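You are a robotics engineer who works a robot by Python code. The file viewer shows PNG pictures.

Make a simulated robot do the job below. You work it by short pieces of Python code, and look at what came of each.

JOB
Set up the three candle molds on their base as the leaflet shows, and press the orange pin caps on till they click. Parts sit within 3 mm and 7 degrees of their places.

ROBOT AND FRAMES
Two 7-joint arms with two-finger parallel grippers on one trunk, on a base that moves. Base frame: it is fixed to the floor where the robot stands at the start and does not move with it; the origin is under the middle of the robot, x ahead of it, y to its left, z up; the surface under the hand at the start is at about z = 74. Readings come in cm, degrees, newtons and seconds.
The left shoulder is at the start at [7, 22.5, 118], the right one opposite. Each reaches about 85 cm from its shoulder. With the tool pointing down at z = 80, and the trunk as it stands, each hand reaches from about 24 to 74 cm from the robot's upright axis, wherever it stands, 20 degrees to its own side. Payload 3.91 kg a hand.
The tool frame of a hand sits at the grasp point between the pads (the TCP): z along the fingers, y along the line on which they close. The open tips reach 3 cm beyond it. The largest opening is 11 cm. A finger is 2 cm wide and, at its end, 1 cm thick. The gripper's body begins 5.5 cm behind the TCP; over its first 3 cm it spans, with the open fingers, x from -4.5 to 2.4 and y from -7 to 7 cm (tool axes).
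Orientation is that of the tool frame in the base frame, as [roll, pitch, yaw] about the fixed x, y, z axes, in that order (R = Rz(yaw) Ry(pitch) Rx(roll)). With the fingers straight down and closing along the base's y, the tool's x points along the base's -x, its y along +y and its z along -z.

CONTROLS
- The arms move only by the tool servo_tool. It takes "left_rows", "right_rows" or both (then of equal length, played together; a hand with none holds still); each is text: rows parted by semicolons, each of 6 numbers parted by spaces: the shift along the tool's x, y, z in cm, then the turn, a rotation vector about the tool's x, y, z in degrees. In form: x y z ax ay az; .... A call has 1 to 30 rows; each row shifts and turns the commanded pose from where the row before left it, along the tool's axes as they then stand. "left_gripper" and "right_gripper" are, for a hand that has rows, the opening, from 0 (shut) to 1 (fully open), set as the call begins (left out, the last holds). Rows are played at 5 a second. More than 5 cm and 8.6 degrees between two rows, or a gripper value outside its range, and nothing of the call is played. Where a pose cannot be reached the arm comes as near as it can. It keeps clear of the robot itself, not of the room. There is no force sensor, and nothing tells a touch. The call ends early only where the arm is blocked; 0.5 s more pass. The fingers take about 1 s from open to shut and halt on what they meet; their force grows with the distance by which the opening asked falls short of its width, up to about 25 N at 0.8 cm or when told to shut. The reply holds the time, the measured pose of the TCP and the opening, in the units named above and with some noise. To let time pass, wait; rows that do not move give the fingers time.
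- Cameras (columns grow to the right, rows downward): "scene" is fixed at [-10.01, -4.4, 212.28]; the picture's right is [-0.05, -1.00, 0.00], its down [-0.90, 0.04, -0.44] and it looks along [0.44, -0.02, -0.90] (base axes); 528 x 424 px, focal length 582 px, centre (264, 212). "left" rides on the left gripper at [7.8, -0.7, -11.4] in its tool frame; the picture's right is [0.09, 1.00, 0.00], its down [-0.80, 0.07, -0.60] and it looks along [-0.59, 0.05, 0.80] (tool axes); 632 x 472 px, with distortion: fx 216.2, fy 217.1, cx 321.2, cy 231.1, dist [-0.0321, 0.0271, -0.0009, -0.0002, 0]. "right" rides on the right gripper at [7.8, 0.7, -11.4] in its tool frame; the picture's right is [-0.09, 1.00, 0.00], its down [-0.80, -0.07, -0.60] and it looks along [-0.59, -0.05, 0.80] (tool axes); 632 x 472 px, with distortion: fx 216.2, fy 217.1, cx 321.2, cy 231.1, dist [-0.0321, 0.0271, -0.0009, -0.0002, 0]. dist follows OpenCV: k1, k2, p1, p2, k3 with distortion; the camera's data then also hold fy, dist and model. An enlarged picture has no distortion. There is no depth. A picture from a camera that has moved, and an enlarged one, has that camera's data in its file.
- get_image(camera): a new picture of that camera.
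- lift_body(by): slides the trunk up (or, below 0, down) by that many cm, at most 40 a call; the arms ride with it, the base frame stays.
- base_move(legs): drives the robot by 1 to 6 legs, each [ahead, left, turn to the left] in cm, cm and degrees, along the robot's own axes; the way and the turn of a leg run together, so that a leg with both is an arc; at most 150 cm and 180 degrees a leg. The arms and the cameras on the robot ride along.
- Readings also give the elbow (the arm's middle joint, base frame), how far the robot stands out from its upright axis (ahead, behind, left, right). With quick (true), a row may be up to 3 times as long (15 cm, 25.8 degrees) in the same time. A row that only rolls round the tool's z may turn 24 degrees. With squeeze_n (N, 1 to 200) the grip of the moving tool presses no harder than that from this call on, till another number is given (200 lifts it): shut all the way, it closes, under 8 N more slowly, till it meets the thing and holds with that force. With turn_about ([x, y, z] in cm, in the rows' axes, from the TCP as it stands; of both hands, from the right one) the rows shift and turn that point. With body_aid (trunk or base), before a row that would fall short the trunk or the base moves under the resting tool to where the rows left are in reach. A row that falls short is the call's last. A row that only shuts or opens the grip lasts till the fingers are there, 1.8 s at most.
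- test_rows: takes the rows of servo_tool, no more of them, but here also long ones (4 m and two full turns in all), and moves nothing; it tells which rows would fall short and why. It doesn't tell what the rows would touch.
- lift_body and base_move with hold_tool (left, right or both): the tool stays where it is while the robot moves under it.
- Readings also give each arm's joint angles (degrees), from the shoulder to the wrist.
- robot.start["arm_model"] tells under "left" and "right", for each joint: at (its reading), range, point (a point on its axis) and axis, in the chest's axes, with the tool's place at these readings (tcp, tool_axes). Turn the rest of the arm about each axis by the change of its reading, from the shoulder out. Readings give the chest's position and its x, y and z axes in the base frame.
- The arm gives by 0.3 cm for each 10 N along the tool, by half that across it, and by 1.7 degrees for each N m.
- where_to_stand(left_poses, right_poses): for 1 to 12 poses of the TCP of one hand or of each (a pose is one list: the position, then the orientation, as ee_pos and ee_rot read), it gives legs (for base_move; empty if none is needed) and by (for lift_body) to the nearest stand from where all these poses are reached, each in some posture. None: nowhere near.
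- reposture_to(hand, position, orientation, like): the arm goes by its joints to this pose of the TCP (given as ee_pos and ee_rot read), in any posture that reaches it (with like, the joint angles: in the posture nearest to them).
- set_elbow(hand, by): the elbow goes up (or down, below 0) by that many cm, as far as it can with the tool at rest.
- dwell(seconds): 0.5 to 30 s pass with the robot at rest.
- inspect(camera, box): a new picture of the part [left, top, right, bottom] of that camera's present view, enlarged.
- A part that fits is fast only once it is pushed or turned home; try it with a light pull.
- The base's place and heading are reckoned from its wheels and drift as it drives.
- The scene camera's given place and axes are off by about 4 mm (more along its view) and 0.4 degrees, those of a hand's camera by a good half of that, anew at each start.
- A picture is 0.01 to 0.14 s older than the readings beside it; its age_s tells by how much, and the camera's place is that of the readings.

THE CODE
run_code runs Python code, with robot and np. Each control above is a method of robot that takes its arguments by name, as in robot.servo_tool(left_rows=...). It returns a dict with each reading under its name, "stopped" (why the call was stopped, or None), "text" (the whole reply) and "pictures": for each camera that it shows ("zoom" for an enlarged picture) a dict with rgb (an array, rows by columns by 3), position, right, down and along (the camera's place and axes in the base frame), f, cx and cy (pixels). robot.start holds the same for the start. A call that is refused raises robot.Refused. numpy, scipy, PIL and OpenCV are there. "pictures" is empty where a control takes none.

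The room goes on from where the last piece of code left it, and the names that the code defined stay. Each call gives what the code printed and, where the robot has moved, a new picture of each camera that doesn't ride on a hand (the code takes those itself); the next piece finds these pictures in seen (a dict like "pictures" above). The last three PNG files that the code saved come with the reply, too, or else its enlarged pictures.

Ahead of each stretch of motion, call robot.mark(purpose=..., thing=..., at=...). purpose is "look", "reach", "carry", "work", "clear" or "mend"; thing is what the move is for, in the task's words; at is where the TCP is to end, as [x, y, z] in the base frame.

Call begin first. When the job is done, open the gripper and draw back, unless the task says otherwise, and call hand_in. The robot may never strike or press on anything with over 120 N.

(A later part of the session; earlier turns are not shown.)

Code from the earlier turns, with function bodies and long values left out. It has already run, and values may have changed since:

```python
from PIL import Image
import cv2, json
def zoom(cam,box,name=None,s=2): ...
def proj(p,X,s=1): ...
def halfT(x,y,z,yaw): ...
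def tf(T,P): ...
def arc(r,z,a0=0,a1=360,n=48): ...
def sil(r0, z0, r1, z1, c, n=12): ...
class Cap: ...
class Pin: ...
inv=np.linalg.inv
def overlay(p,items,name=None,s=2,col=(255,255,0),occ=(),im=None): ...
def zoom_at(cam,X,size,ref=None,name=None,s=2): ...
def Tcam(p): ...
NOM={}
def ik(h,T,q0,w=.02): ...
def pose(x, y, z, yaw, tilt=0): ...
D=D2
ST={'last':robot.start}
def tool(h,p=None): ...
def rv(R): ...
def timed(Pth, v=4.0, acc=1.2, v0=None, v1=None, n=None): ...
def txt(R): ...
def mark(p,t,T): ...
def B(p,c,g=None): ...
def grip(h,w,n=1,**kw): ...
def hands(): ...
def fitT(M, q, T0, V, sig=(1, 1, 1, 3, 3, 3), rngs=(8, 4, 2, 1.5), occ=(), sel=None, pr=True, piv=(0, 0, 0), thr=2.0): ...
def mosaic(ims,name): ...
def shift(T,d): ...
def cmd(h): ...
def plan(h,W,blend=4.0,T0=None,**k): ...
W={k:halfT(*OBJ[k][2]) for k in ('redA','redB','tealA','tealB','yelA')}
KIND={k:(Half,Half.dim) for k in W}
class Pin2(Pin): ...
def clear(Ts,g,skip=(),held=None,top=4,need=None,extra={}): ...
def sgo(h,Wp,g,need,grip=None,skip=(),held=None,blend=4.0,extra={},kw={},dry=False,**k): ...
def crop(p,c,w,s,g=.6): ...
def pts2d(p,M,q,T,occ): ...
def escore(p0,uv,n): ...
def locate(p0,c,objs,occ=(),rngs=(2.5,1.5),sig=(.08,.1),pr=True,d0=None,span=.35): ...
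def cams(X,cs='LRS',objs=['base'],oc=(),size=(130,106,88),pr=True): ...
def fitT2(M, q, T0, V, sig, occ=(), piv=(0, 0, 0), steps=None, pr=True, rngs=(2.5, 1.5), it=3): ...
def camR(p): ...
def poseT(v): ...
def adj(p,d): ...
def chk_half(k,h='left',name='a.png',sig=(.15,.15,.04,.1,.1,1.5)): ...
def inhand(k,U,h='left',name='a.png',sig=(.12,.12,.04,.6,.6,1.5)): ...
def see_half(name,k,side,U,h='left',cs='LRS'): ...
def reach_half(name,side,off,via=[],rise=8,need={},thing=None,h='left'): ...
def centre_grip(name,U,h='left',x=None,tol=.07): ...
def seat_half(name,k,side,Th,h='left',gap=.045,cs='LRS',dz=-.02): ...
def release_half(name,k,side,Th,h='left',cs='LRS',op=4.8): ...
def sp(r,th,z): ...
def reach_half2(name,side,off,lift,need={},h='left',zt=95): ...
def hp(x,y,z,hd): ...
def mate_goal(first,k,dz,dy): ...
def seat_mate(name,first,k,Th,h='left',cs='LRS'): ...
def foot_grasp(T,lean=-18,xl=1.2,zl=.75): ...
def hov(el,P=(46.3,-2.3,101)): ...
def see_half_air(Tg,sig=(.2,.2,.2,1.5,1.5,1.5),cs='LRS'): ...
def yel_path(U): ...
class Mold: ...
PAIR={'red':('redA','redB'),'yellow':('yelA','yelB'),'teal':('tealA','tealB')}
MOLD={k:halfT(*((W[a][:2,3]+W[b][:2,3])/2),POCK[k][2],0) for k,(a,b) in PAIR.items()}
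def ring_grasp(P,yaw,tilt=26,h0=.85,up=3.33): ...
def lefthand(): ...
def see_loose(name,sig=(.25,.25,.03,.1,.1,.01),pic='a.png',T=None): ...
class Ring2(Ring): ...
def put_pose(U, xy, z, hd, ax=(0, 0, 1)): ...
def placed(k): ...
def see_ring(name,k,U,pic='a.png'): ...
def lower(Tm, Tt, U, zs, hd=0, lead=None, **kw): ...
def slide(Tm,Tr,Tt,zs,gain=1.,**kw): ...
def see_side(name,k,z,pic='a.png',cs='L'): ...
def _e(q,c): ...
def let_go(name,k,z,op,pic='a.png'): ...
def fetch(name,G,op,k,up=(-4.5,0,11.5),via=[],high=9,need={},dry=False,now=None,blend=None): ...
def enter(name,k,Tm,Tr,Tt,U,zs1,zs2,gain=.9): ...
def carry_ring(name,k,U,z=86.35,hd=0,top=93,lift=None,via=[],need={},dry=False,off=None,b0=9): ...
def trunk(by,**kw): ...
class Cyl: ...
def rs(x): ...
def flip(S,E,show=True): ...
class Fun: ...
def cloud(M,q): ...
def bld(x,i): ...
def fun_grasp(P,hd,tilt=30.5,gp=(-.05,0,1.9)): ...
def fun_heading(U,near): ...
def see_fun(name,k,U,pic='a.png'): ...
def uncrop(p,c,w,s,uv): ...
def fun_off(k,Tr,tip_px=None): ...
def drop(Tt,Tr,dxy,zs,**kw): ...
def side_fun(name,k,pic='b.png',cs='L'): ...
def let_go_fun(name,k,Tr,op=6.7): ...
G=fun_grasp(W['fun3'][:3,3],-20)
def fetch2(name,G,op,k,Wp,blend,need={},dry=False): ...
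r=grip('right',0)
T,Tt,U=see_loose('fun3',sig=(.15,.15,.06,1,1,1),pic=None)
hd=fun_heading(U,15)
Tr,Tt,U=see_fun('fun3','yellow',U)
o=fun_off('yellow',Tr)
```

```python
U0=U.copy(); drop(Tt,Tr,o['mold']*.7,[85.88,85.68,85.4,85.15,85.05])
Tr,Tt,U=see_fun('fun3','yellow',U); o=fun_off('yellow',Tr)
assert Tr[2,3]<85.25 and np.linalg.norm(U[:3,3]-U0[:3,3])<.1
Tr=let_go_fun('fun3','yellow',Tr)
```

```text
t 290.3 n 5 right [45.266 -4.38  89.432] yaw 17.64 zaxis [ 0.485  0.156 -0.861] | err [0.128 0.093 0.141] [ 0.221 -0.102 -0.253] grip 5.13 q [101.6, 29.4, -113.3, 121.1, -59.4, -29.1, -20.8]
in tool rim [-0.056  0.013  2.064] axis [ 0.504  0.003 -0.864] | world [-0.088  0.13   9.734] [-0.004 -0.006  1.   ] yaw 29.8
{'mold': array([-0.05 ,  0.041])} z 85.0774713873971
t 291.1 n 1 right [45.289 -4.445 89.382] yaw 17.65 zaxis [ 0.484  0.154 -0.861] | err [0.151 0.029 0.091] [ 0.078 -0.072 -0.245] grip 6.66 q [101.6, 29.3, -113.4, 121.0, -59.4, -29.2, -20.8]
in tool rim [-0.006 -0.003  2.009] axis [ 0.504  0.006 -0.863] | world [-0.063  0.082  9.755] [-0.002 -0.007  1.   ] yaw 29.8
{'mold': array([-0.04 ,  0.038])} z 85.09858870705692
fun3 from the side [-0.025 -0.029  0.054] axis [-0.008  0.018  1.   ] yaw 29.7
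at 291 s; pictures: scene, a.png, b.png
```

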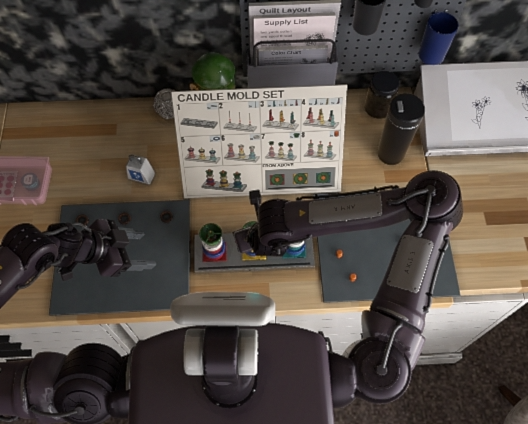

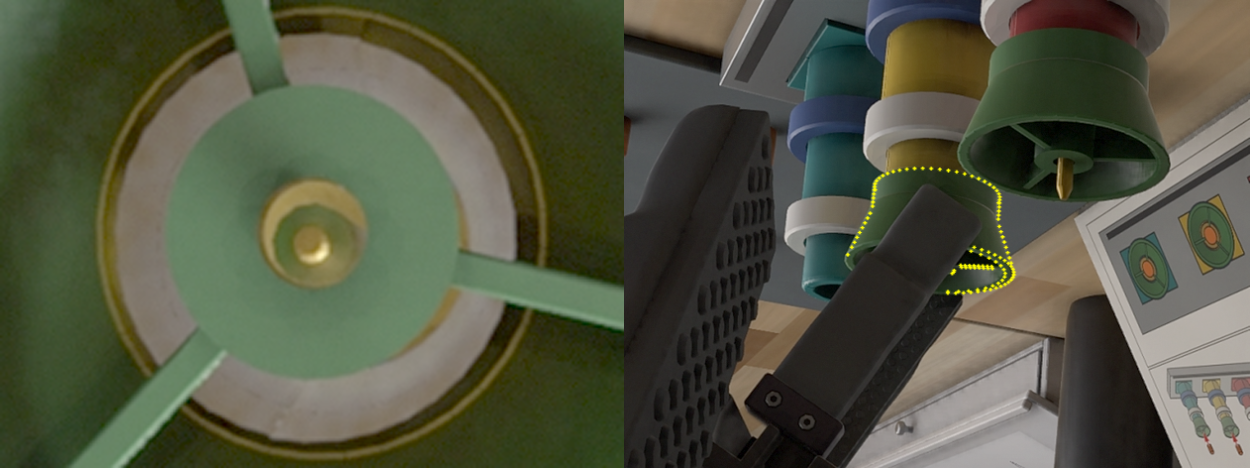

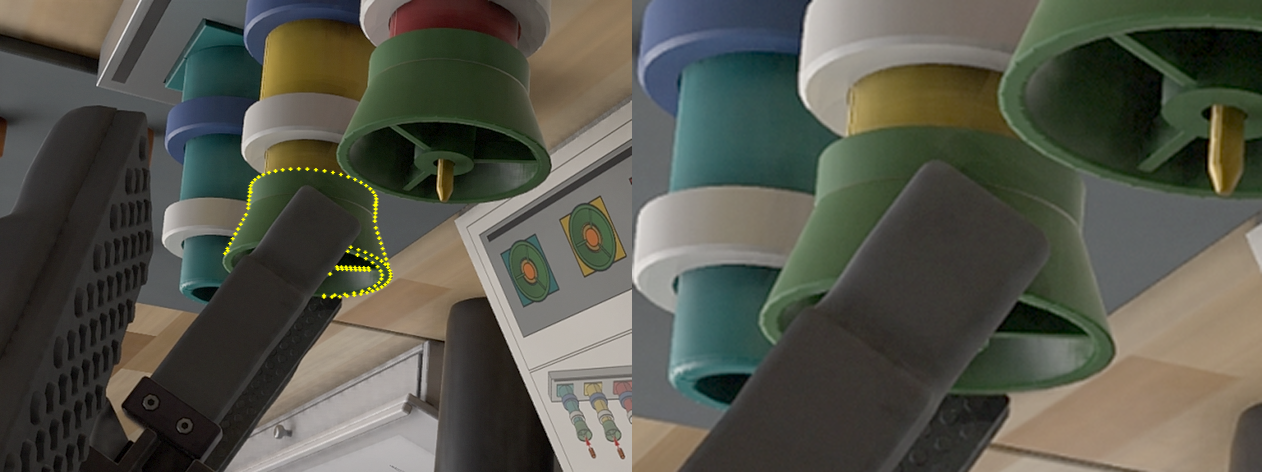

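```python
G=fun_grasp(W['fun1'][:3,3],-12,0,(0,0,1.7))
fetch2('fun1',G,6.7,'yellow',[shift(cmd('right'),[0,0,6.5]),shift(G,[1,0,17]),shift(G,[.6,0,6])],[3,4,3],need={'*':2.0})
T,Tt,U=see_loose('fun1',sig=(.2,.2,.04,.1,.1,2)); W['fun1']=T; print('tool vs goal',Tt[:3,3]-fun_grasp(T[:3,3],-12,0,(0,0,1.7))[:3,3],'rim centre in tool',tf(U,[0,0,2.55]),'yaw',np.degrees(np.arctan2(T[1,0],T[0,0])))
```

```text
clear [('fun3', (0.58, 94, 0)), ('fun1', (0.65, 91, 0)), ('yelA', (2.04, 0, 0)), ('yelB', (2.17, 0, 2))] of 107
t 294.3 n 14 right [ 55.908 -16.127  78.479] yaw -12.19 zaxis [ 0.001  0.004 -1.   ] | err [0.116 0.13  0.088] [ 0.196 -0.056 -0.178] grip 6.66 q [90.3, 23.0, -118.8, 71.2, -62.4, 9.0, -27.4]
fun1 at [ 55.835 -16.11   74.149] moved [0.055 0.16  0.019] in tool [-0.077  0.015  4.329] axis [ 0.001 -0.003 -1.   ]
tool vs goal [ 0.072 -0.017  0.08 ] rim centre in tool [[-0.075  0.008  1.779]] yaw 89.22809922086539
at 294 s; pictures: scene, a.png
```

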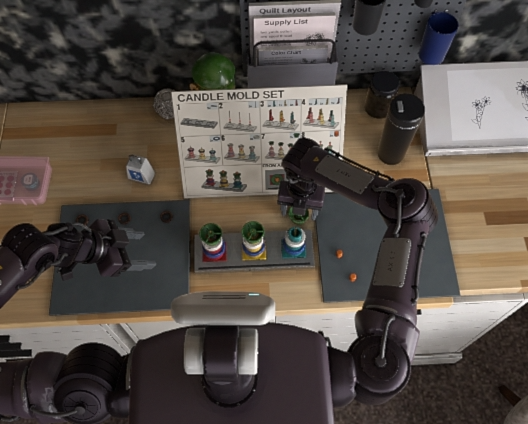

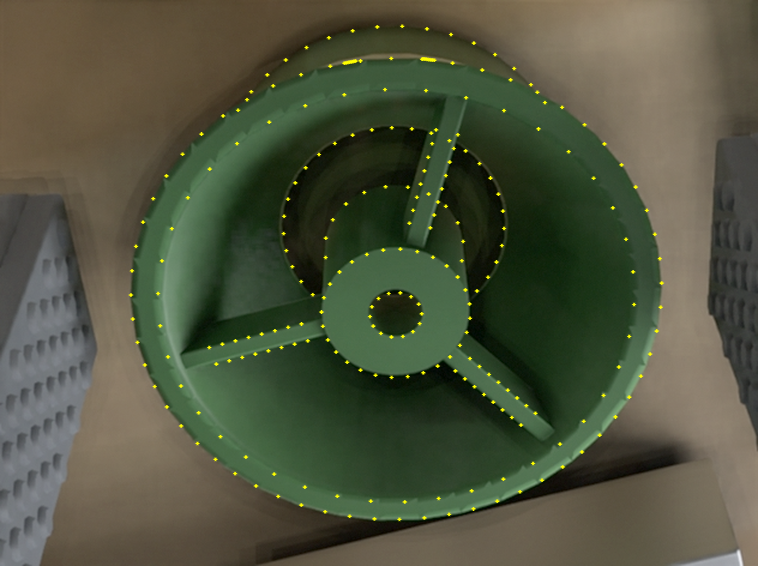

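```python
X=np.array([MOLD['teal'][:3,3]+[a,b,z] for a in (-2.5,2.5) for b in (-2.5,2.5) for z in (8,13.2)])
V=[B(zoom_at('left',X,106),'L'),B(zoom_at('scene',X,88),'S')]; oc=hands()+[(*KIND[j],W[j]) for j in ST['done']]+[(Mold,Mold.dim,MOLD[j]) for j in ('red','yellow')]
Tm=fitT2(Mold,Mold.dim,MOLD['teal'],V,(.1,.1,.08,.05,.05,.01),oc,piv=(0,0,10),pr=False)
Tp=fitT(Pin2,Pin.dim,W['pin_teal'],V,sig=(.1,.1,.01,.05,.05,.01),occ=oc+[(Mold,Mold.dim,Tm)],rngs=(3,2,1.5),piv=(0,0,12),sel=lambda P:P[:,2]>10.9)
PO=tf(Tp,[0,0,13.3])[0]-tf(Tm,[0,0,10.47])[0]; print('mold',tf(Tm,[0,0,10.47])[0],'pin-mold',PO)
mosaic([cv2.getRectSubPix(overlay(v,[(Mold,Mold.dim,Tm),(Pin2,Pin.dim,Tp)],s=3,occ=oc+[(Mold,Mold.dim,Tm)]),(600,600),tuple(map(float,proj(v,tf(Tm,[0,0,11]),3)[0]))) for v in V],'b.png')
r=grip('right',0); assert 5.0<r['right_grip_width']<5.5
T,Tt,U=see_loose('fun1',sig=(.15,.15,.06,1,1,1),pic=None); hd=fun_heading(U,45); print(hd)
```

```text
fit [-0.001 -0.    -0.     0.    -0.    -0.   ] sd [0.021 0.02  0.01  0.05  0.05  0.01 ] [18, 18] med 0.75
mold [ 46.171 -14.259  85.907] pin-mold [0.058 0.071 2.46 ]
t 295.6 n 1 right [ 55.853 -16.332  78.417] yaw -12.08 zaxis [ 0.001 -0.002 -1.   ] | err [ 0.061 -0.074  0.026] [-0.109 -0.052 -0.072] grip 5.14 q [90.3, 22.7, -118.8, 70.9, -62.6, 9.2, -27.5]
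fun1 at [ 55.798 -16.336  74.049] moved [-0.038 -0.226 -0.1  ] in tool [-0.06   0.01   4.368] axis [ 0.    -0.002 -1.   ]
48.37858980532815
at 296 s; pictures: scene, b.png
```

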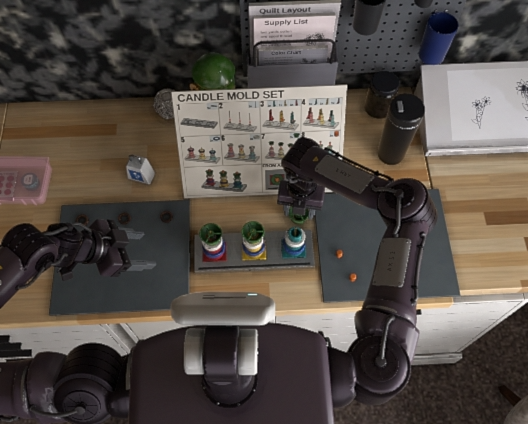

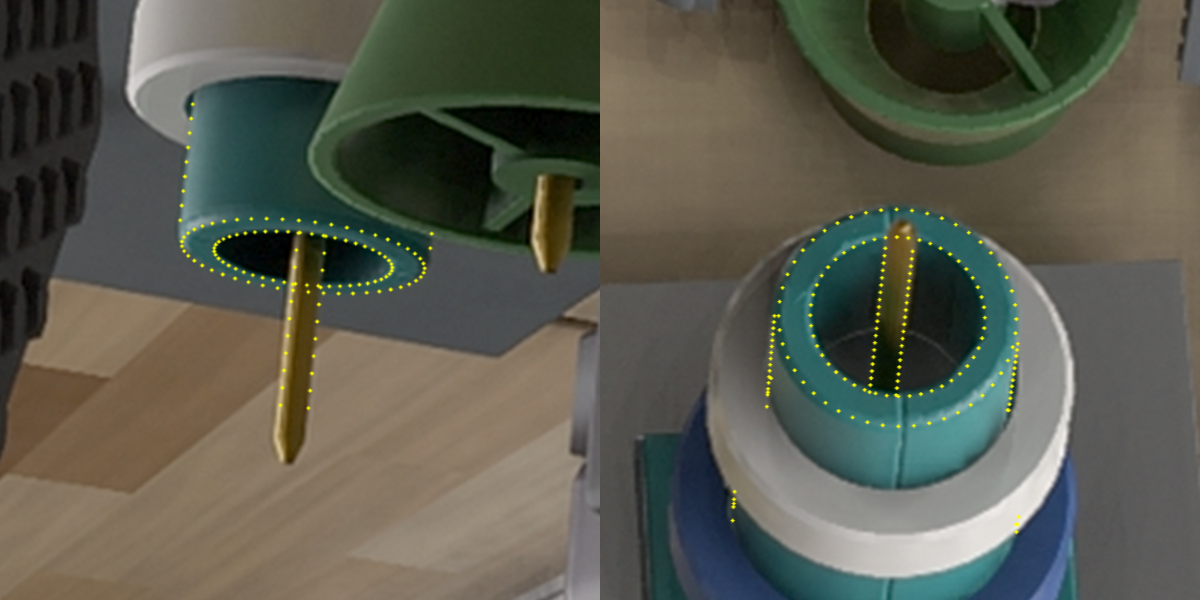

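```python
def see_fun2(name,k,U,pic='a.png'):
    M,q=KIND[name]; oc=hands(); Tg=tool('right')@U; dn=[(*KIND[j],W[j]) for j in ST['done']]; mo=[(Mold,Mold.dim,MOLD[j]) for j in MOLD if j!=k]
    X=np.vstack([tf(Tg,cloud(M,q)),tf(MOLD[k],arc(2.8,3.4)[0])])
    v=B(zoom_at('right',X,106),'R'); Tt=Tcam(v)@inv(NOM['right']@poseT(D['R'])); vl=B(zoom_at('left',X,106),'L')
    Tr=fitT2(M,q,Tt@U,[v],(.04,.04,.03,.7,.7,.5),oc,piv=(0,0,2.55),pr=False); U2=inv(Tt)@Tr
    Tm=fitT2(Mold,Mold.dim,MOLD[k],[v],(.15,.15,.02,.05,.05,.01),oc+dn+[(M,q,Tr)],piv=(0,0,9),pr=False)
    dR=tf(Tm,[0,0,10.47])[0]-tf(Tr,[0,0,0])[0]
    TrL=fitT2(M,q,Tr,[vl],(.12,.12,.12,.2,.2,.2),oc+dn,pr=False); TmL=fitT2(Mold,Mold.dim,Tm,[vl],(.12,.12,.12,.05,.05,.01),oc+dn+mo+[(M,q,TrL)],piv=(0,0,9),pr=False)
    # compare in the left picture: across the line of sight, and up
    los=Tr[:3,3]-vl['position']; los/=np.linalg.norm(los); e1=np.cross(los,[0,0,1]); e1/=np.linalg.norm(e1); e2=np.cross(e1,los)
    dL=tf(TmL,[0,0,10.47])[0]-TrL[:3,3]; l2=Tr[:3,3]-v['position']; l2/=np.linalg.norm(l2); f1=np.cross(l2,[0,0,1]); f1/=np.linalg.norm(f1); f2=np.cross(f1,l2)
    A_=np.array([e1/.03,e2/.05,f1/.02,f2/.03,[0,0,1/.08]]); b_=np.array([e1@dL/.03,e2@dL/.05,f1@dR/.02,f2@dR/.03,dR[2]/.08]); d=np.linalg.lstsq(A_,b_,rcond=None)[0]
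    print('mold top - funnel: R',dR,'L',dL,'joint',d,'res',A_@d-b_,'| in tool rim',tf(U2,[0,0,2.55])[0],U2[:3,2],'yaw',round(np.degrees(np.arctan2(Tr[1,0],Tr[0,0])),1),'z',Tr[2,3].round(2))
    if pic: mosaic([overlay(v,[(M,q,Tr),(Mold,Mold.dim,Tm)],s=1.2,occ=oc+dn+[(M,q,Tr)]),cv2.getRectSubPix(overlay(vl,[(M,q,TrL),(Mold,Mold.dim,TmL)],s=2,occ=oc+dn+mo+[(M,q,TrL)]),(560,566),tuple(map(float,proj(vl,Tr[:3,3],2)[0])))],pic)
    ST['v']=v; return Tr,Tt,U2,d
carry_ring('fun1','teal',U,z=87.75,hd=hd,top=93,lift=[.5,0,19],b0=5,off=np.array([-.05,.03]),need={'pin_teal':1.0,'tealA':1.5,'tealB':1.5})
Tr,Tt,U,d=see_fun2('fun1','teal',U)
```

```text
clear [('tealB', (1.92, 113, 'held')), ('pin_teal', (1.93, 113, 'held')), ('tealA', (1.98, 113, 'held')), ('base', (2.24, 0, 'held'))] of 129
Traceback (most recent call last):
  File "code124", line 14, in carry_ring
    sgo('right',Wp,ST['last']['right_grip_width'],nd,skip=[name],held=tf(U,cloud(*KIND[name])),extra=lefthand(),dry=dry,**kk)
    ~~~^^^^^^^^^^^^^^^^^^^^^^^^^^^^^^^^^^^^^^^^^^^^^^^^^^^^^^^^^^^^^^^^^^^^^^^^^^^^^^^^^^^^^^^^^^^^^^^^^^^^^^^^^^^^^^^^^^^^^^
  File "code42", line 37, in sgo
    if not dry: return go(h,Wp,grip=grip,blend=blend,kw=kw,**k)
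                       ~~^^^^^^^^^^^^^^^^^^^^^^^^^^^^^^^^^^^^^^
  File "code18", line 55, in go
    def go(h,W,grip=None,kw={},**k): return play({h:plan(h,W,**k)},{h:grip},**kw)
                                            ~~~~^^^^^^^^^^^^^^^^^^^^^^^^^^^^^^^^^
  File "code34", line 17, in play
    r=robot.servo_tool(**args,**kw); ST['last']=r
Refused: row 7 steps farther than a row can; nothing moved
at 296 s; pictures: scene
```

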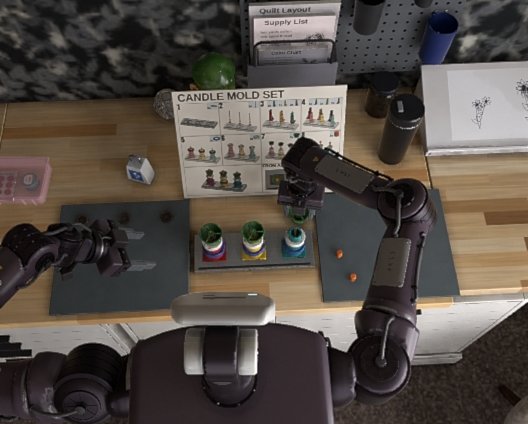

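```python
_timed=timed
def timed(Pth,v=4.0,**k): return _timed(Pth,v=min(v,4.2),**k)
carry_ring('fun1','teal',U,z=87.75,hd=hd,top=93,lift=[.5,0,19],b0=5,off=np.array([-.05,.03]),need={'pin_teal':1.0,'tealA':1.5,'tealB':1.5})
Tr,Tt,U,d=see_fun2('fun1','teal',U)
```

```text
clear [('tealB', (1.92, 112, 'held')), ('pin_teal', (1.93, 112, 'held')), ('tealA', (1.98, 112, 'held')), ('base', (2.23, 0, 'held'))] of 129
t 299.4 n 17 right [ 46.202 -14.168  92.101] yaw 48.08 zaxis [-0.002 -0.    -1.   ] | err [-0.064 -0.017 -0.014] [-0.096  0.006 -0.283] grip 5.14 q [116.6, 31.5, -123.4, 107.0, -65.6, 16.0, -65.8]
mold top - funnel: R [ 0.016  0.081 -1.923] L [-0.035  0.057 -1.881] joint [-0.008  0.063 -1.92 ] res [-0.908 -0.749  0.238  0.942  0.037] | in tool rim [-0.064  0.006  1.814] [-0.001  0.    -1.   ] yaw 149.5 z 87.74
at 299 s; pictures: scene, a.png
```

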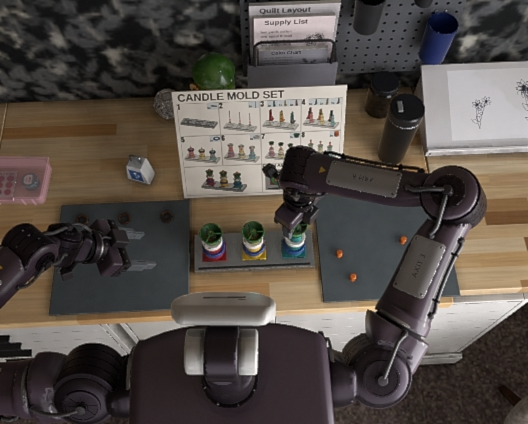

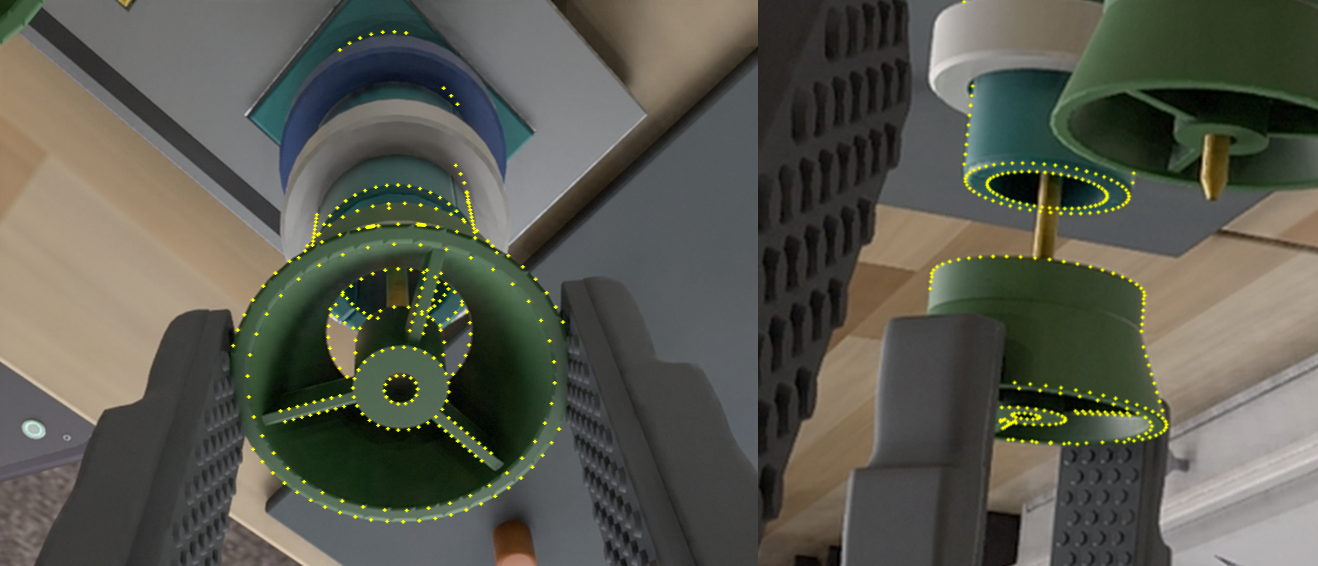

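```python
mark('carry','green funnel',shift(Tt,[0,0,85-Tr[2,3]]))
U0=U.copy(); drop(Tt,Tr,d[:2]+[.02,.02],[87.55,87.3,87.0,86.6,86.2,86.02])
Tr,Tt,U,d=see_fun2('fun1','teal',U); print(np.linalg.norm(U[:3,3]-U0[:3,3]))
```

```text
t 301.0 n 6 right [ 46.201 -14.084  90.58 ] yaw 48.19 zaxis [-0.001  0.001 -1.   ] | err [-0.076 -0.019  0.182] [-0.025 -0.041 -0.179] grip 5.14 q [114.5, 31.2, -124.1, 106.6, -64.3, 14.1, -65.7]
mold top - funnel: R [ 0.069 -0.032 -0.401] L [ 0.081 -0.033 -0.346] joint [ 0.08  -0.022 -0.363] res [-0.067 -0.388 -0.016  0.102  0.474] | in tool rim [-0.063  0.006  1.814] [-0.  0. -1.] yaw 149.6 z 86.22
0.0009481002911818998
at 301 s; pictures: scene, a.png
```

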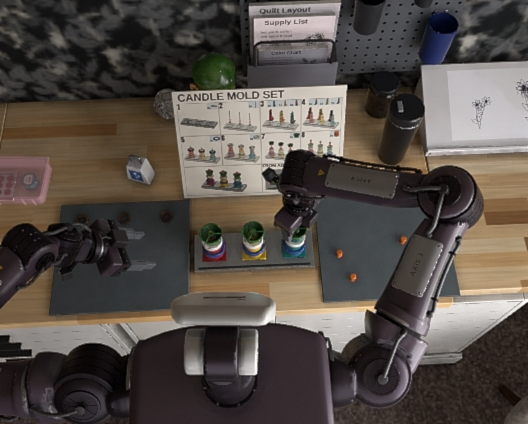

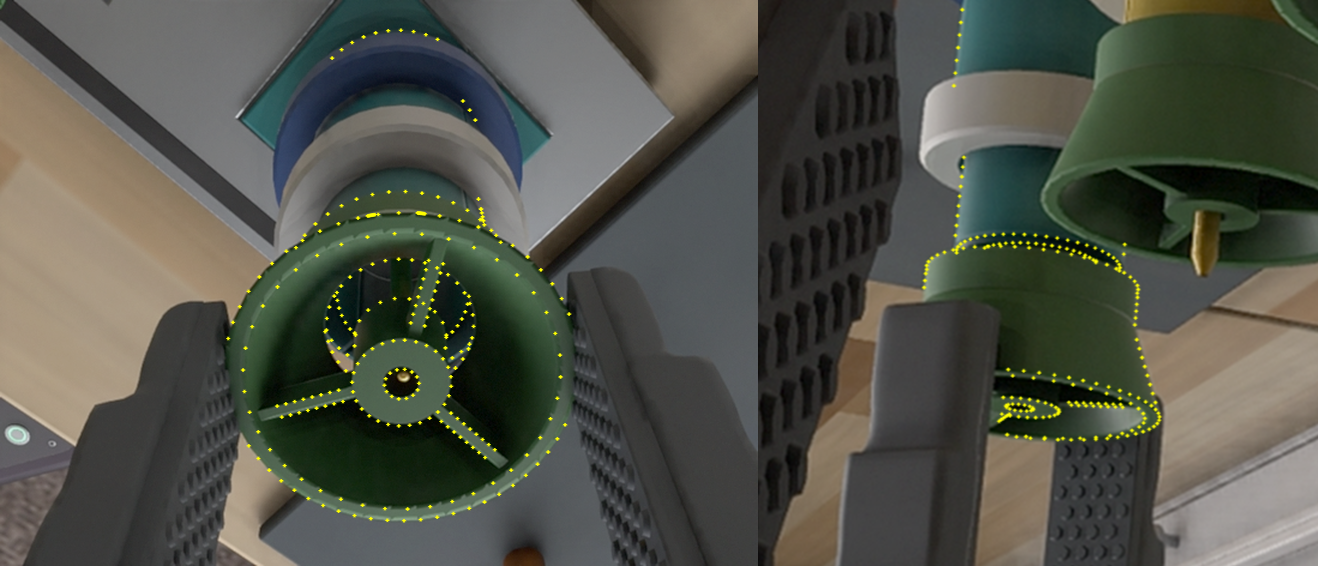

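```python
z0=Tr[2,3]; drop(Tt,Tr,d[:2]*.7,[z0-.18,z0-.4,z0-.7,z0-.97,z0-1.07])
Tr,Tt,U,d=see_fun2('fun1','teal',U)
assert d[2]>.55 and np.linalg.norm(U[:3,3]-U0[:3,3])<.1
mark('clear','green funnel',tool('right')); grip('right',6.7)
Tr,Tt,U,d=see_fun2('fun1','teal',inv(tool('right'))@Tr); T=side_fun('fun1','teal')
W['fun1']=halfT(*MOLD['teal'][:2,3],85.0,30); ST['done'].append('fun1')
```

```text
t 302.4 n 5 right [ 46.135 -13.971  89.422] yaw 48.12 zaxis [-0.003  0.001 -1.   ] | err [-0.198  0.109  0.094] [ 0.011  0.11  -0.243] grip 5.14 q [113.1, 30.6, -124.5, 105.7, -63.5, 13.1, -65.9]
mold top - funnel: R [-0.035 -0.133  0.752] L [ 0.004 -0.162  0.703] joint [-0.023 -0.124  0.744] res [ 0.54   0.518 -0.125 -0.576 -0.104] | in tool rim [-0.064  0.005  1.814] [-0.002 -0.001 -1.   ] yaw 149.6 z 85.06
t 303.2 n 1 right [ 46.234 -14.054  89.522] yaw 48.62 zaxis [-0.003  0.001 -1.   ] | err [-0.098  0.026  0.193] [-0.004  0.096  0.253] grip 6.64 q [113.2, 30.6, -124.5, 105.7, -63.5, 13.3, -66.4]
mold top - funnel: R [-0.064 -0.141  0.739] L [-0.066 -0.044  0.741] joint [-0.055 -0.134  0.733] res [ 0.421  0.398 -0.1   -0.447 -0.076] | in tool rim [-0.079 -0.006  1.889] [-0.004 -0.002 -1.   ] yaw 150.1 z 85.08
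fun1 from the side [0.05  0.03  0.015] axis [-0.01  -0.008  1.   ] yaw 31.6
at 303 s; pictures: scene, a.png, b.png
```

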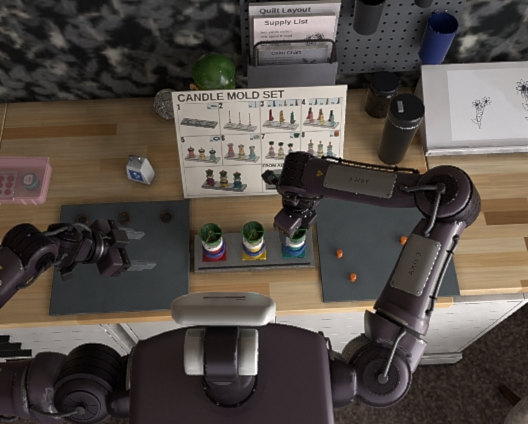

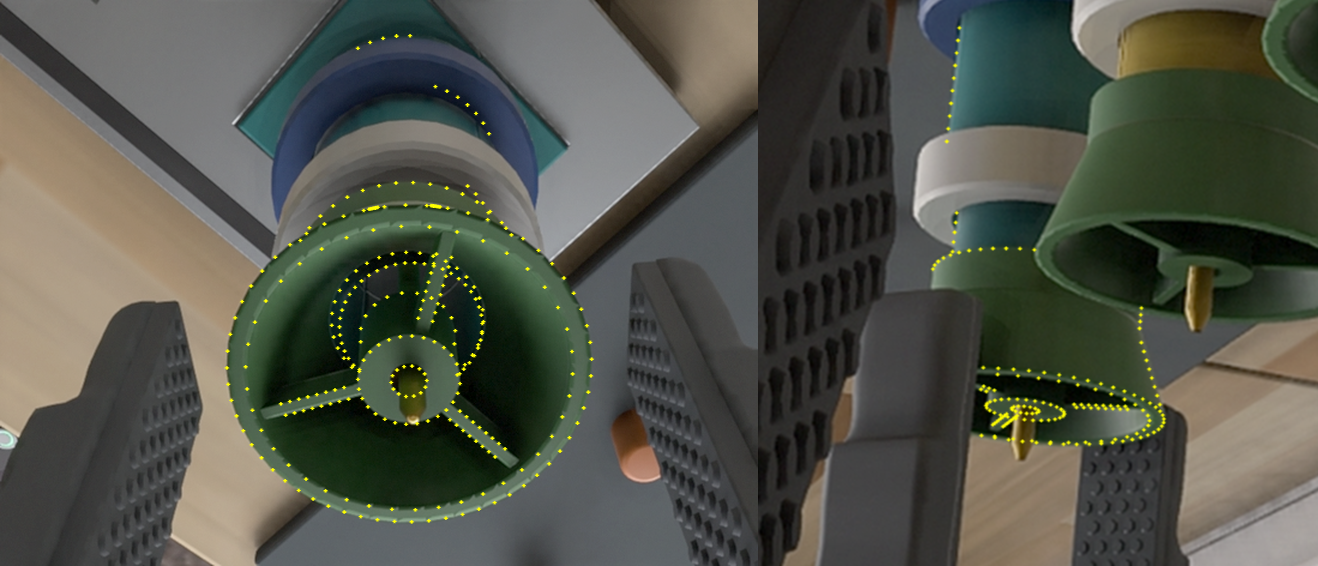

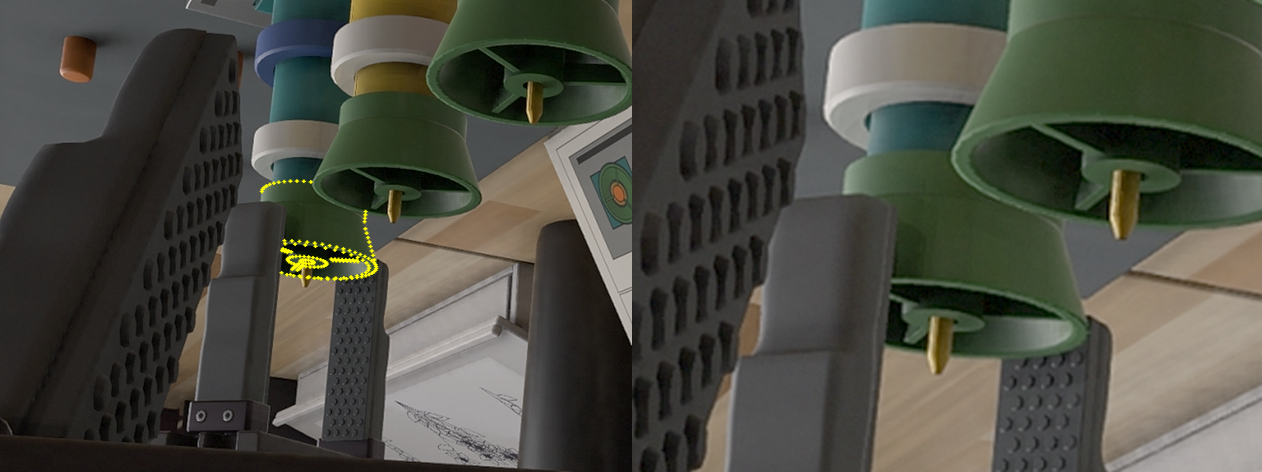

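```python
def cap_grasp(P,hd,up=3.55): return pose(P[0],P[1],P[2]+up,hd,0)
qR=np.array(ST['last']['right_joint angles'])
for k in ('cap1','cap2','cap3'):
    for hd in (-60,-30,0,20):
        G=cap_grasp(W[k][:3,3],hd); q,e=ik('right',G,qR); q2,e2=ik('right',shift(G,[0,0,16]),qR); print(k,hd,np.round(q),round(e,2),np.round(q2),round(e2,2),end=' '); clear([G],3.0,skip=[k],top=2)
vl=B(zoom_at('left',np.array([[46.3,5.8,88]]),106),'L'); vs=B(zoom_at('scene',np.array([[46.3,.8,88]]),88),'S')
mosaic([crop(vl,[46.3,5.8,87.7],240,2.6),crop(vs,[46.3,5.8,87.7],200,3.1),crop(vs,[46.3,-4.2,87.7],200,3.1)],'a.png')
z=zoom('scene',[190,160,260,200],'b.png',2)
```

```text
cap1 -60 [  93.   50. -120.  102.  -62.   -4.   20.] 0.0 [ 122.   52. -125.  112.  -74.   14.   26.] 0.0 clear [('fun1', (1.79, 0, 4)), ('white1', (2.01, 0, 4))] of 1
cap1 -30 [  95.   50. -122.  102.  -61.   -3.   -9.] 0.0 [ 123.   52. -126.  112.  -74.   15.   -4.] 0.0 clear [('fun1', (1.2, 0, 4)), ('white1', (1.41, 0, 4))] of 1
cap1 0 [  96.   49. -125.  102.  -60.   -2.  -39.] 0.0 [ 124.   52. -127.  112.  -73.   15.  -34.] 0.0 clear [('fun1', (1.77, 0, 4)), ('white1', (1.99, 0, 4))] of 1
cap1 20 [  97.   49. -126.  102.  -59.   -1.  -58.] 0.0 [ 124.   51. -128.  113.  -73.   15.  -54.] 0.0 clear [('fun1', (1.79, 0, 4)), ('white1', (2.02, 0, 4))] of 1
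cap2 -60 [  95.   62. -124.  114.  -62.  -10.   19.] 0.0 [ 130.   65. -131.  126.  -78.   11.   26.] 0.0 clear [('cap1', (3.12, 0, 3)), ('fun1', (5.5, 0, 4))] of 1
cap2 -30 [  96.   62. -125.  115.  -61.   -9.  -11.] 0.0 [ 131.   65. -131.  126.  -78.   11.   -4.] 0.0 clear [('cap1', (3.35, 0, 3)), ('base', (6.47, 0, 3))] of 1
cap2 0 [  97.   62. -127.  115.  -61.   -9.  -40.] 0.0 [ 131.   65. -132.  126.  -78.   11.  -34.] 0.0 clear [('cap1', (4.76, 0, 2)), ('base', (6.41, 0, 3))] of 1
cap2 20 [  98.   61. -128.  115.  -60.   -9.  -60.] 0.0 [ 131.   65. -132.  126.  -77.   11.  -54.] 0.0 clear [('cap1', (5.4, 0, 2)), ('fun1', (5.43, 0, 6))] of 1
cap3 -60 [  94.   62. -122.   84.  -62.    5.   -8.] 0.0 [ 126.   64. -133.   92.  -79.   14.   -6.] 0.0 clear [('cap1', (12.92, 0, 4)), ('cap2', (13.69, 0, 4))] of 1
cap3 -30 [  96.   62. -125.   84.  -61.    6.  -37.] 0.0 [ 126.   64. -134.   92.  -79.   15.  -36.] 0.0 clear [('cap1', (10.84, 0, 4)), ('cap2', (12.3, 0, 4))] of 1
cap3 0 [  97.   61. -127.   84.  -60.    6.  -67.] 0.0 [ 127.   64. -135.   92.  -79.   15.  -66.] 0.0 clear [('cap2', (10.68, 0, 4)), ('cap1', (11.57, 0, 4))] of 1
cap3 20 [  98.   61. -129.   84.  -59.    7.  -86.] 0.0 [ 127.   64. -135.   92.  -78.   15.  -86.] 0.0 clear [('cap2', (11.31, 0, 4)), ('cap1', (11.55, 0, 4))] of 1
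at 303 s; pictures: a.png, b.png
```

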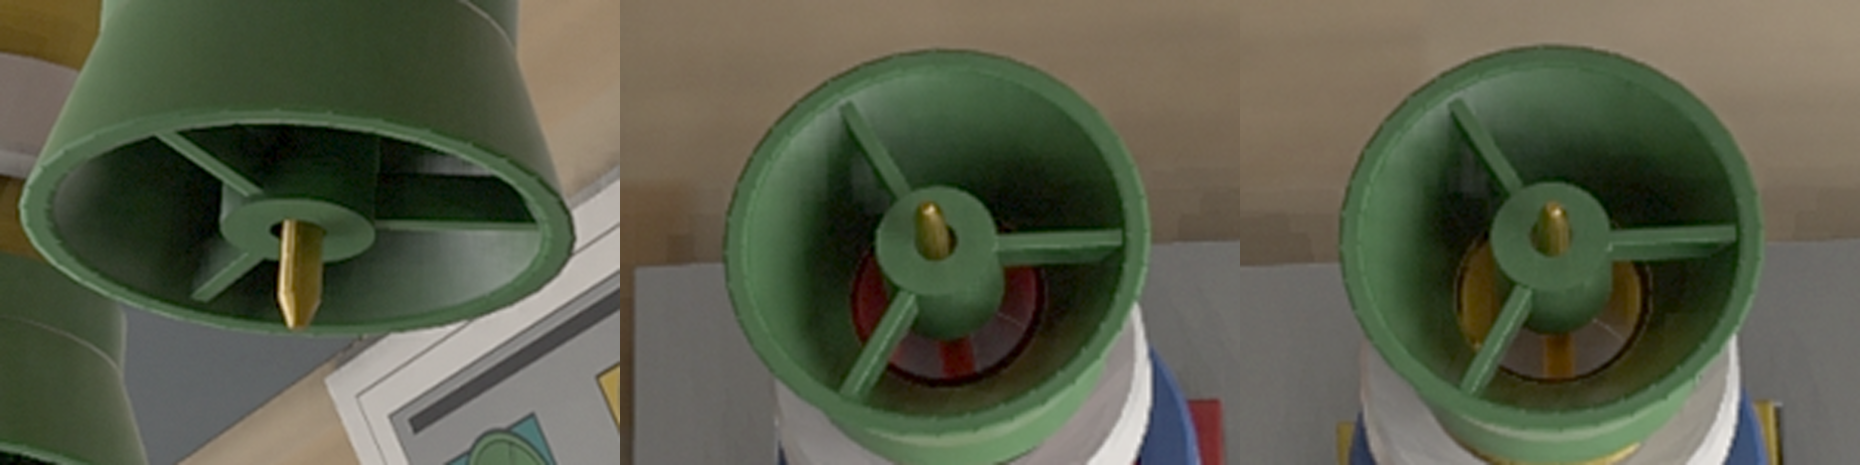

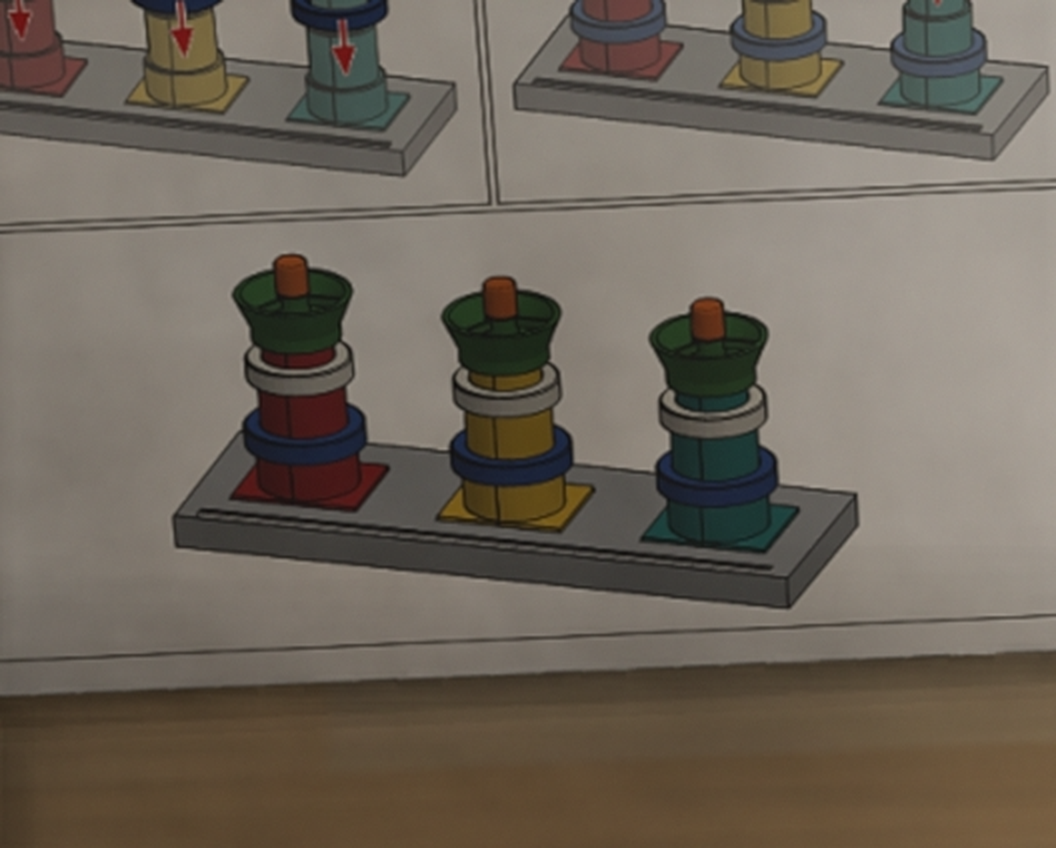

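```python
ST['thing']='orange pin cap'
def fetch_cap(name,hd,k,op0,via=[],need={}):
    T0=cmd('right'); G=cap_grasp(W[name][:3,3],hd); A=shift(T0,[0,0,5.2])
    if op0>4:
        Hh=shift(G,[0,-.8,0]); Hh[2,3]=A[2,3]; Wp=[A,Hh]; kk=dict(blend=3,v=4.2,acc=1.2,v0=(1.6,1)); mark('reach',ST['thing'],G)
        sgo('right',Wp,op0,{'*':1.5,ST['done'][-1]:.3},extra=lefthand(),**kk)
        sgo('right',[shift(G,[0,-.3,5]),G],3.2,{'*':1.5,name:.6},grip=3.2,blend=3,v=4.2,acc=1.2,v1=(1.1,1.5))
    else: fetch2(name,G,3.2,k,[A]+via+[shift(G,[0,0,8])],[3]+[6]*len(via)+[5],need=need)
    T,Tt,U=see_loose(name); W[name]=T; print('tool vs goal',Tt[:3,3]-cap_grasp(T[:3,3],hd)[:3,3]); return T,Tt,U
T,Tt,U=fetch_cap('cap1',0,'teal',6.64)
```

```text
clear [('fun1', (0.58, 0, 0)), ('tealA', (2.09, 0, 0)), ('tealB', (2.15, 0, 2)), ('pin_teal', (3.2, 64, 2))] of 72
t 305.8 n 10 right [ 44.325 -26.472  94.649] yaw -0.04 zaxis [-0.001 -0.002 -1.   ] | err [-0.032 -0.008  0.111] [-0.081  0.067 -0.039] grip 6.64 q [122.1, 54.0, -124.8, 112.4, -75.8, 13.8, -35.5]
clear [('cap1', (0.79, 32, 2)), ('fun1', (1.77, 34, 4)), ('white1', (1.99, 34, 4)), ('tealA', (2.72, 34, 4))] of 42
t 307.7 n 8 right [ 44.247 -25.696  78.443] yaw 0.01 zaxis [ 0.001 -0.003 -1.   ] | err [-0.101 -0.033  0.032] [-0.152 -0.051  0.015] grip 3.18 q [96.2, 49.2, -124.9, 102.5, -59.7, -2.5, -38.6]
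cap1 at [ 44.274 -25.669  74.857] moved [-0.087 -0.003  0.011] in tool [ 0.025 -0.038  3.586] axis [ 0.001  0.004 -1.   ]
tool vs goal [-0.027 -0.027  0.036]
at 308 s; pictures: scene, a.png
```

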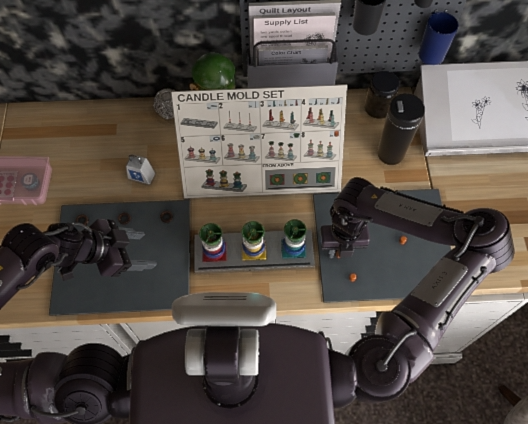

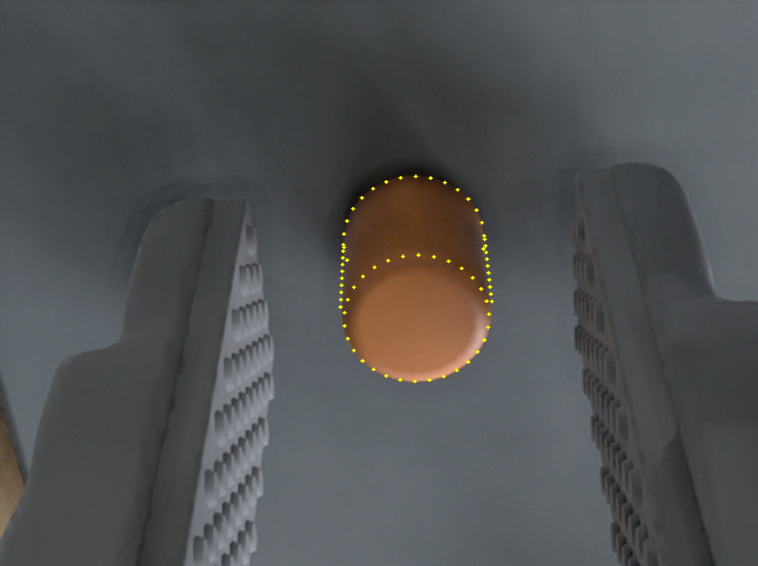

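```python
class Tip:
    dim=dict(r=.19,L=.95,c=.33,rt=.07)
    @staticmethod
    def edges(q,c): return sil(q['r'],-q['L']+.15,q['r'],-q['c']-.03,c,8)+sil(q['r'],-q['c'],q['rt'],0,c,5)+[arc(q['rt'],0,n=8)]
    @staticmethod
    def inside(q,P,e=.03):
        r=np.hypot(P[...,0],P[...,1]); z=P[...,2]; return (z<-e)&(z>-1.2)&(r<np.interp(z,[-q['c'],0],[q['r'],q['rt']])-e)
class Cap2:
    dim=dict(r=.756,h=1.75,ch=.15)
    @staticmethod
    def edges(q,c):
        P,T_=arc(q['r'],q['h']-q['ch'],n=36); P2,T2=arc(q['r']-q['ch'],q['h'],n=36); u=c[:2]/np.linalg.norm(c[:2]); el=(c[2]-q['h'])/np.linalg.norm(c[:2])
        far=(P[:,:2]@u)<-.1; P[~far]=np.nan
        if el<1: P[:]=np.nan; P2[(P2[:,:2]@u)>-.1]=np.nan
        else: P2[:]=np.nan
        return [(P,T_),(P2,T2),arc(q['r'],0.02,n=36)]+sil(q['r'],.08,q['r'],q['h']-q['ch']-.05,c,12)
    @staticmethod
    def inside(q,P,e=.04):
        r=np.hypot(P[...,0],P[...,1]);z=P[...,2]; return (r<q['r']-e)&(z>e)&(z<q['h']-e)&(r+z<q['r']+q['h']-q['ch']-.07)
_cloud3=cloud
def cloud(M,q): return _cloud3(Cap,Cap.dim) if M is Cap2 else _cloud3(M,q)
for k in ('cap1','cap2','cap3'): KIND[k]=(Cap2,Cap2.dim)
FK={'red':'fun2','yellow':'fun3','teal':'fun1'}; PINO={}; ims=[]; oc=hands()
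for k,fn in FK.items():
    X=tf(W[fn],cloud(Fun,Fun.dim)); V=[B(zoom_at('left',X,106),'L'),B(zoom_at('scene',X,88),'S')]; dn=[(*KIND[j],W[j]) for j in ST['done'] if j!=fn]
    Fs=[fitT2(Fun,Fun.dim,shift(W[fn],[0,0,.05]),[v],(.1,.1,.08,.3,.3,1),oc+dn,pr=False,piv=(0,0,2.6)) for v in V]
    # shift each camera so that it sees the funnel at the nominal place
    V2=[]
    for v,F in zip(V,Fs): u=dict(v); u['position']=np.array(v['position'])+(W[fn][:3,3]+[0,0,2.6]-tf(F,[0,0,2.6])[0]); V2.append(u)
    Tp=fitT2(Tip,Tip.dim,halfT(*W[fn][:2,3],88.55,0),V2,(.05,.05,.08,.2,.2,.01),oc+dn+[(Fun,Fun.dim,W[fn])],pr=False)
    PINO[k]=Tp[:3,3]-(W[fn][:3,3]+[0,0,2.6]); print(k,'tip over hub',PINO[k],'funnel',[np.round(F[:3,3]-W[fn][:3,3],2) for F in Fs],round(np.degrees(np.arctan2(Fs[1][1,0],Fs[1][0,0])),1))
    ims.append(np.vstack([cv2.getRectSubPix(overlay(v,[(Tip,Tip.dim,Tp),(Fun,Fun.dim,W[fn])],s=s,occ=dn),(420,330),tuple(map(float,proj(v,Tp[:3,3]-[0,0,.7],s)[0]))) for v,s in zip(V2,({'red':3,'yellow':4,'teal':5}[k],5))]))
Image.fromarray(np.hstack(ims)).save('b.png')
r=grip('right',0); assert 1.2<r['right_grip_width']<1.65
T,Tt,U=see_loose('cap1',sig=(.1,.1,.04,.5,.5,.01))
```

```text
red tip over hub [0.027 0.035 0.96 ] funnel [array([-0.06,  0.02,  0.17]), array([-0.04, -0.06,  0.05])] 29.8
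yellow tip over hub [-0.054 -0.034  0.941] funnel [array([-0.06,  0.02,  0.13]), array([-0.05,  0.01,  0.06])] 29.8
teal tip over hub [ 0.018 -0.058  0.963] funnel [array([-0.  ,  0.04,  0.07]), array([-0.03,  0.09,  0.07])] 30.2
t 308.4 n 1 right [ 44.349 -25.642  78.391] yaw 0.05 zaxis [ 0.001 -0.004 -1.   ] | err [ 0.001  0.021 -0.02 ] [-0.208 -0.062  0.052] grip 1.38 q [96.2, 49.0, -124.8, 102.3, -59.8, -2.4, -38.6]
cap1 at [ 44.303 -25.651  74.852] moved [ 0.029  0.017 -0.005] in tool [-0.048 -0.005  3.539] axis [ 0.001 -0.001 -1.   ]
at 308 s; pictures: scene, b.png, a.png
```

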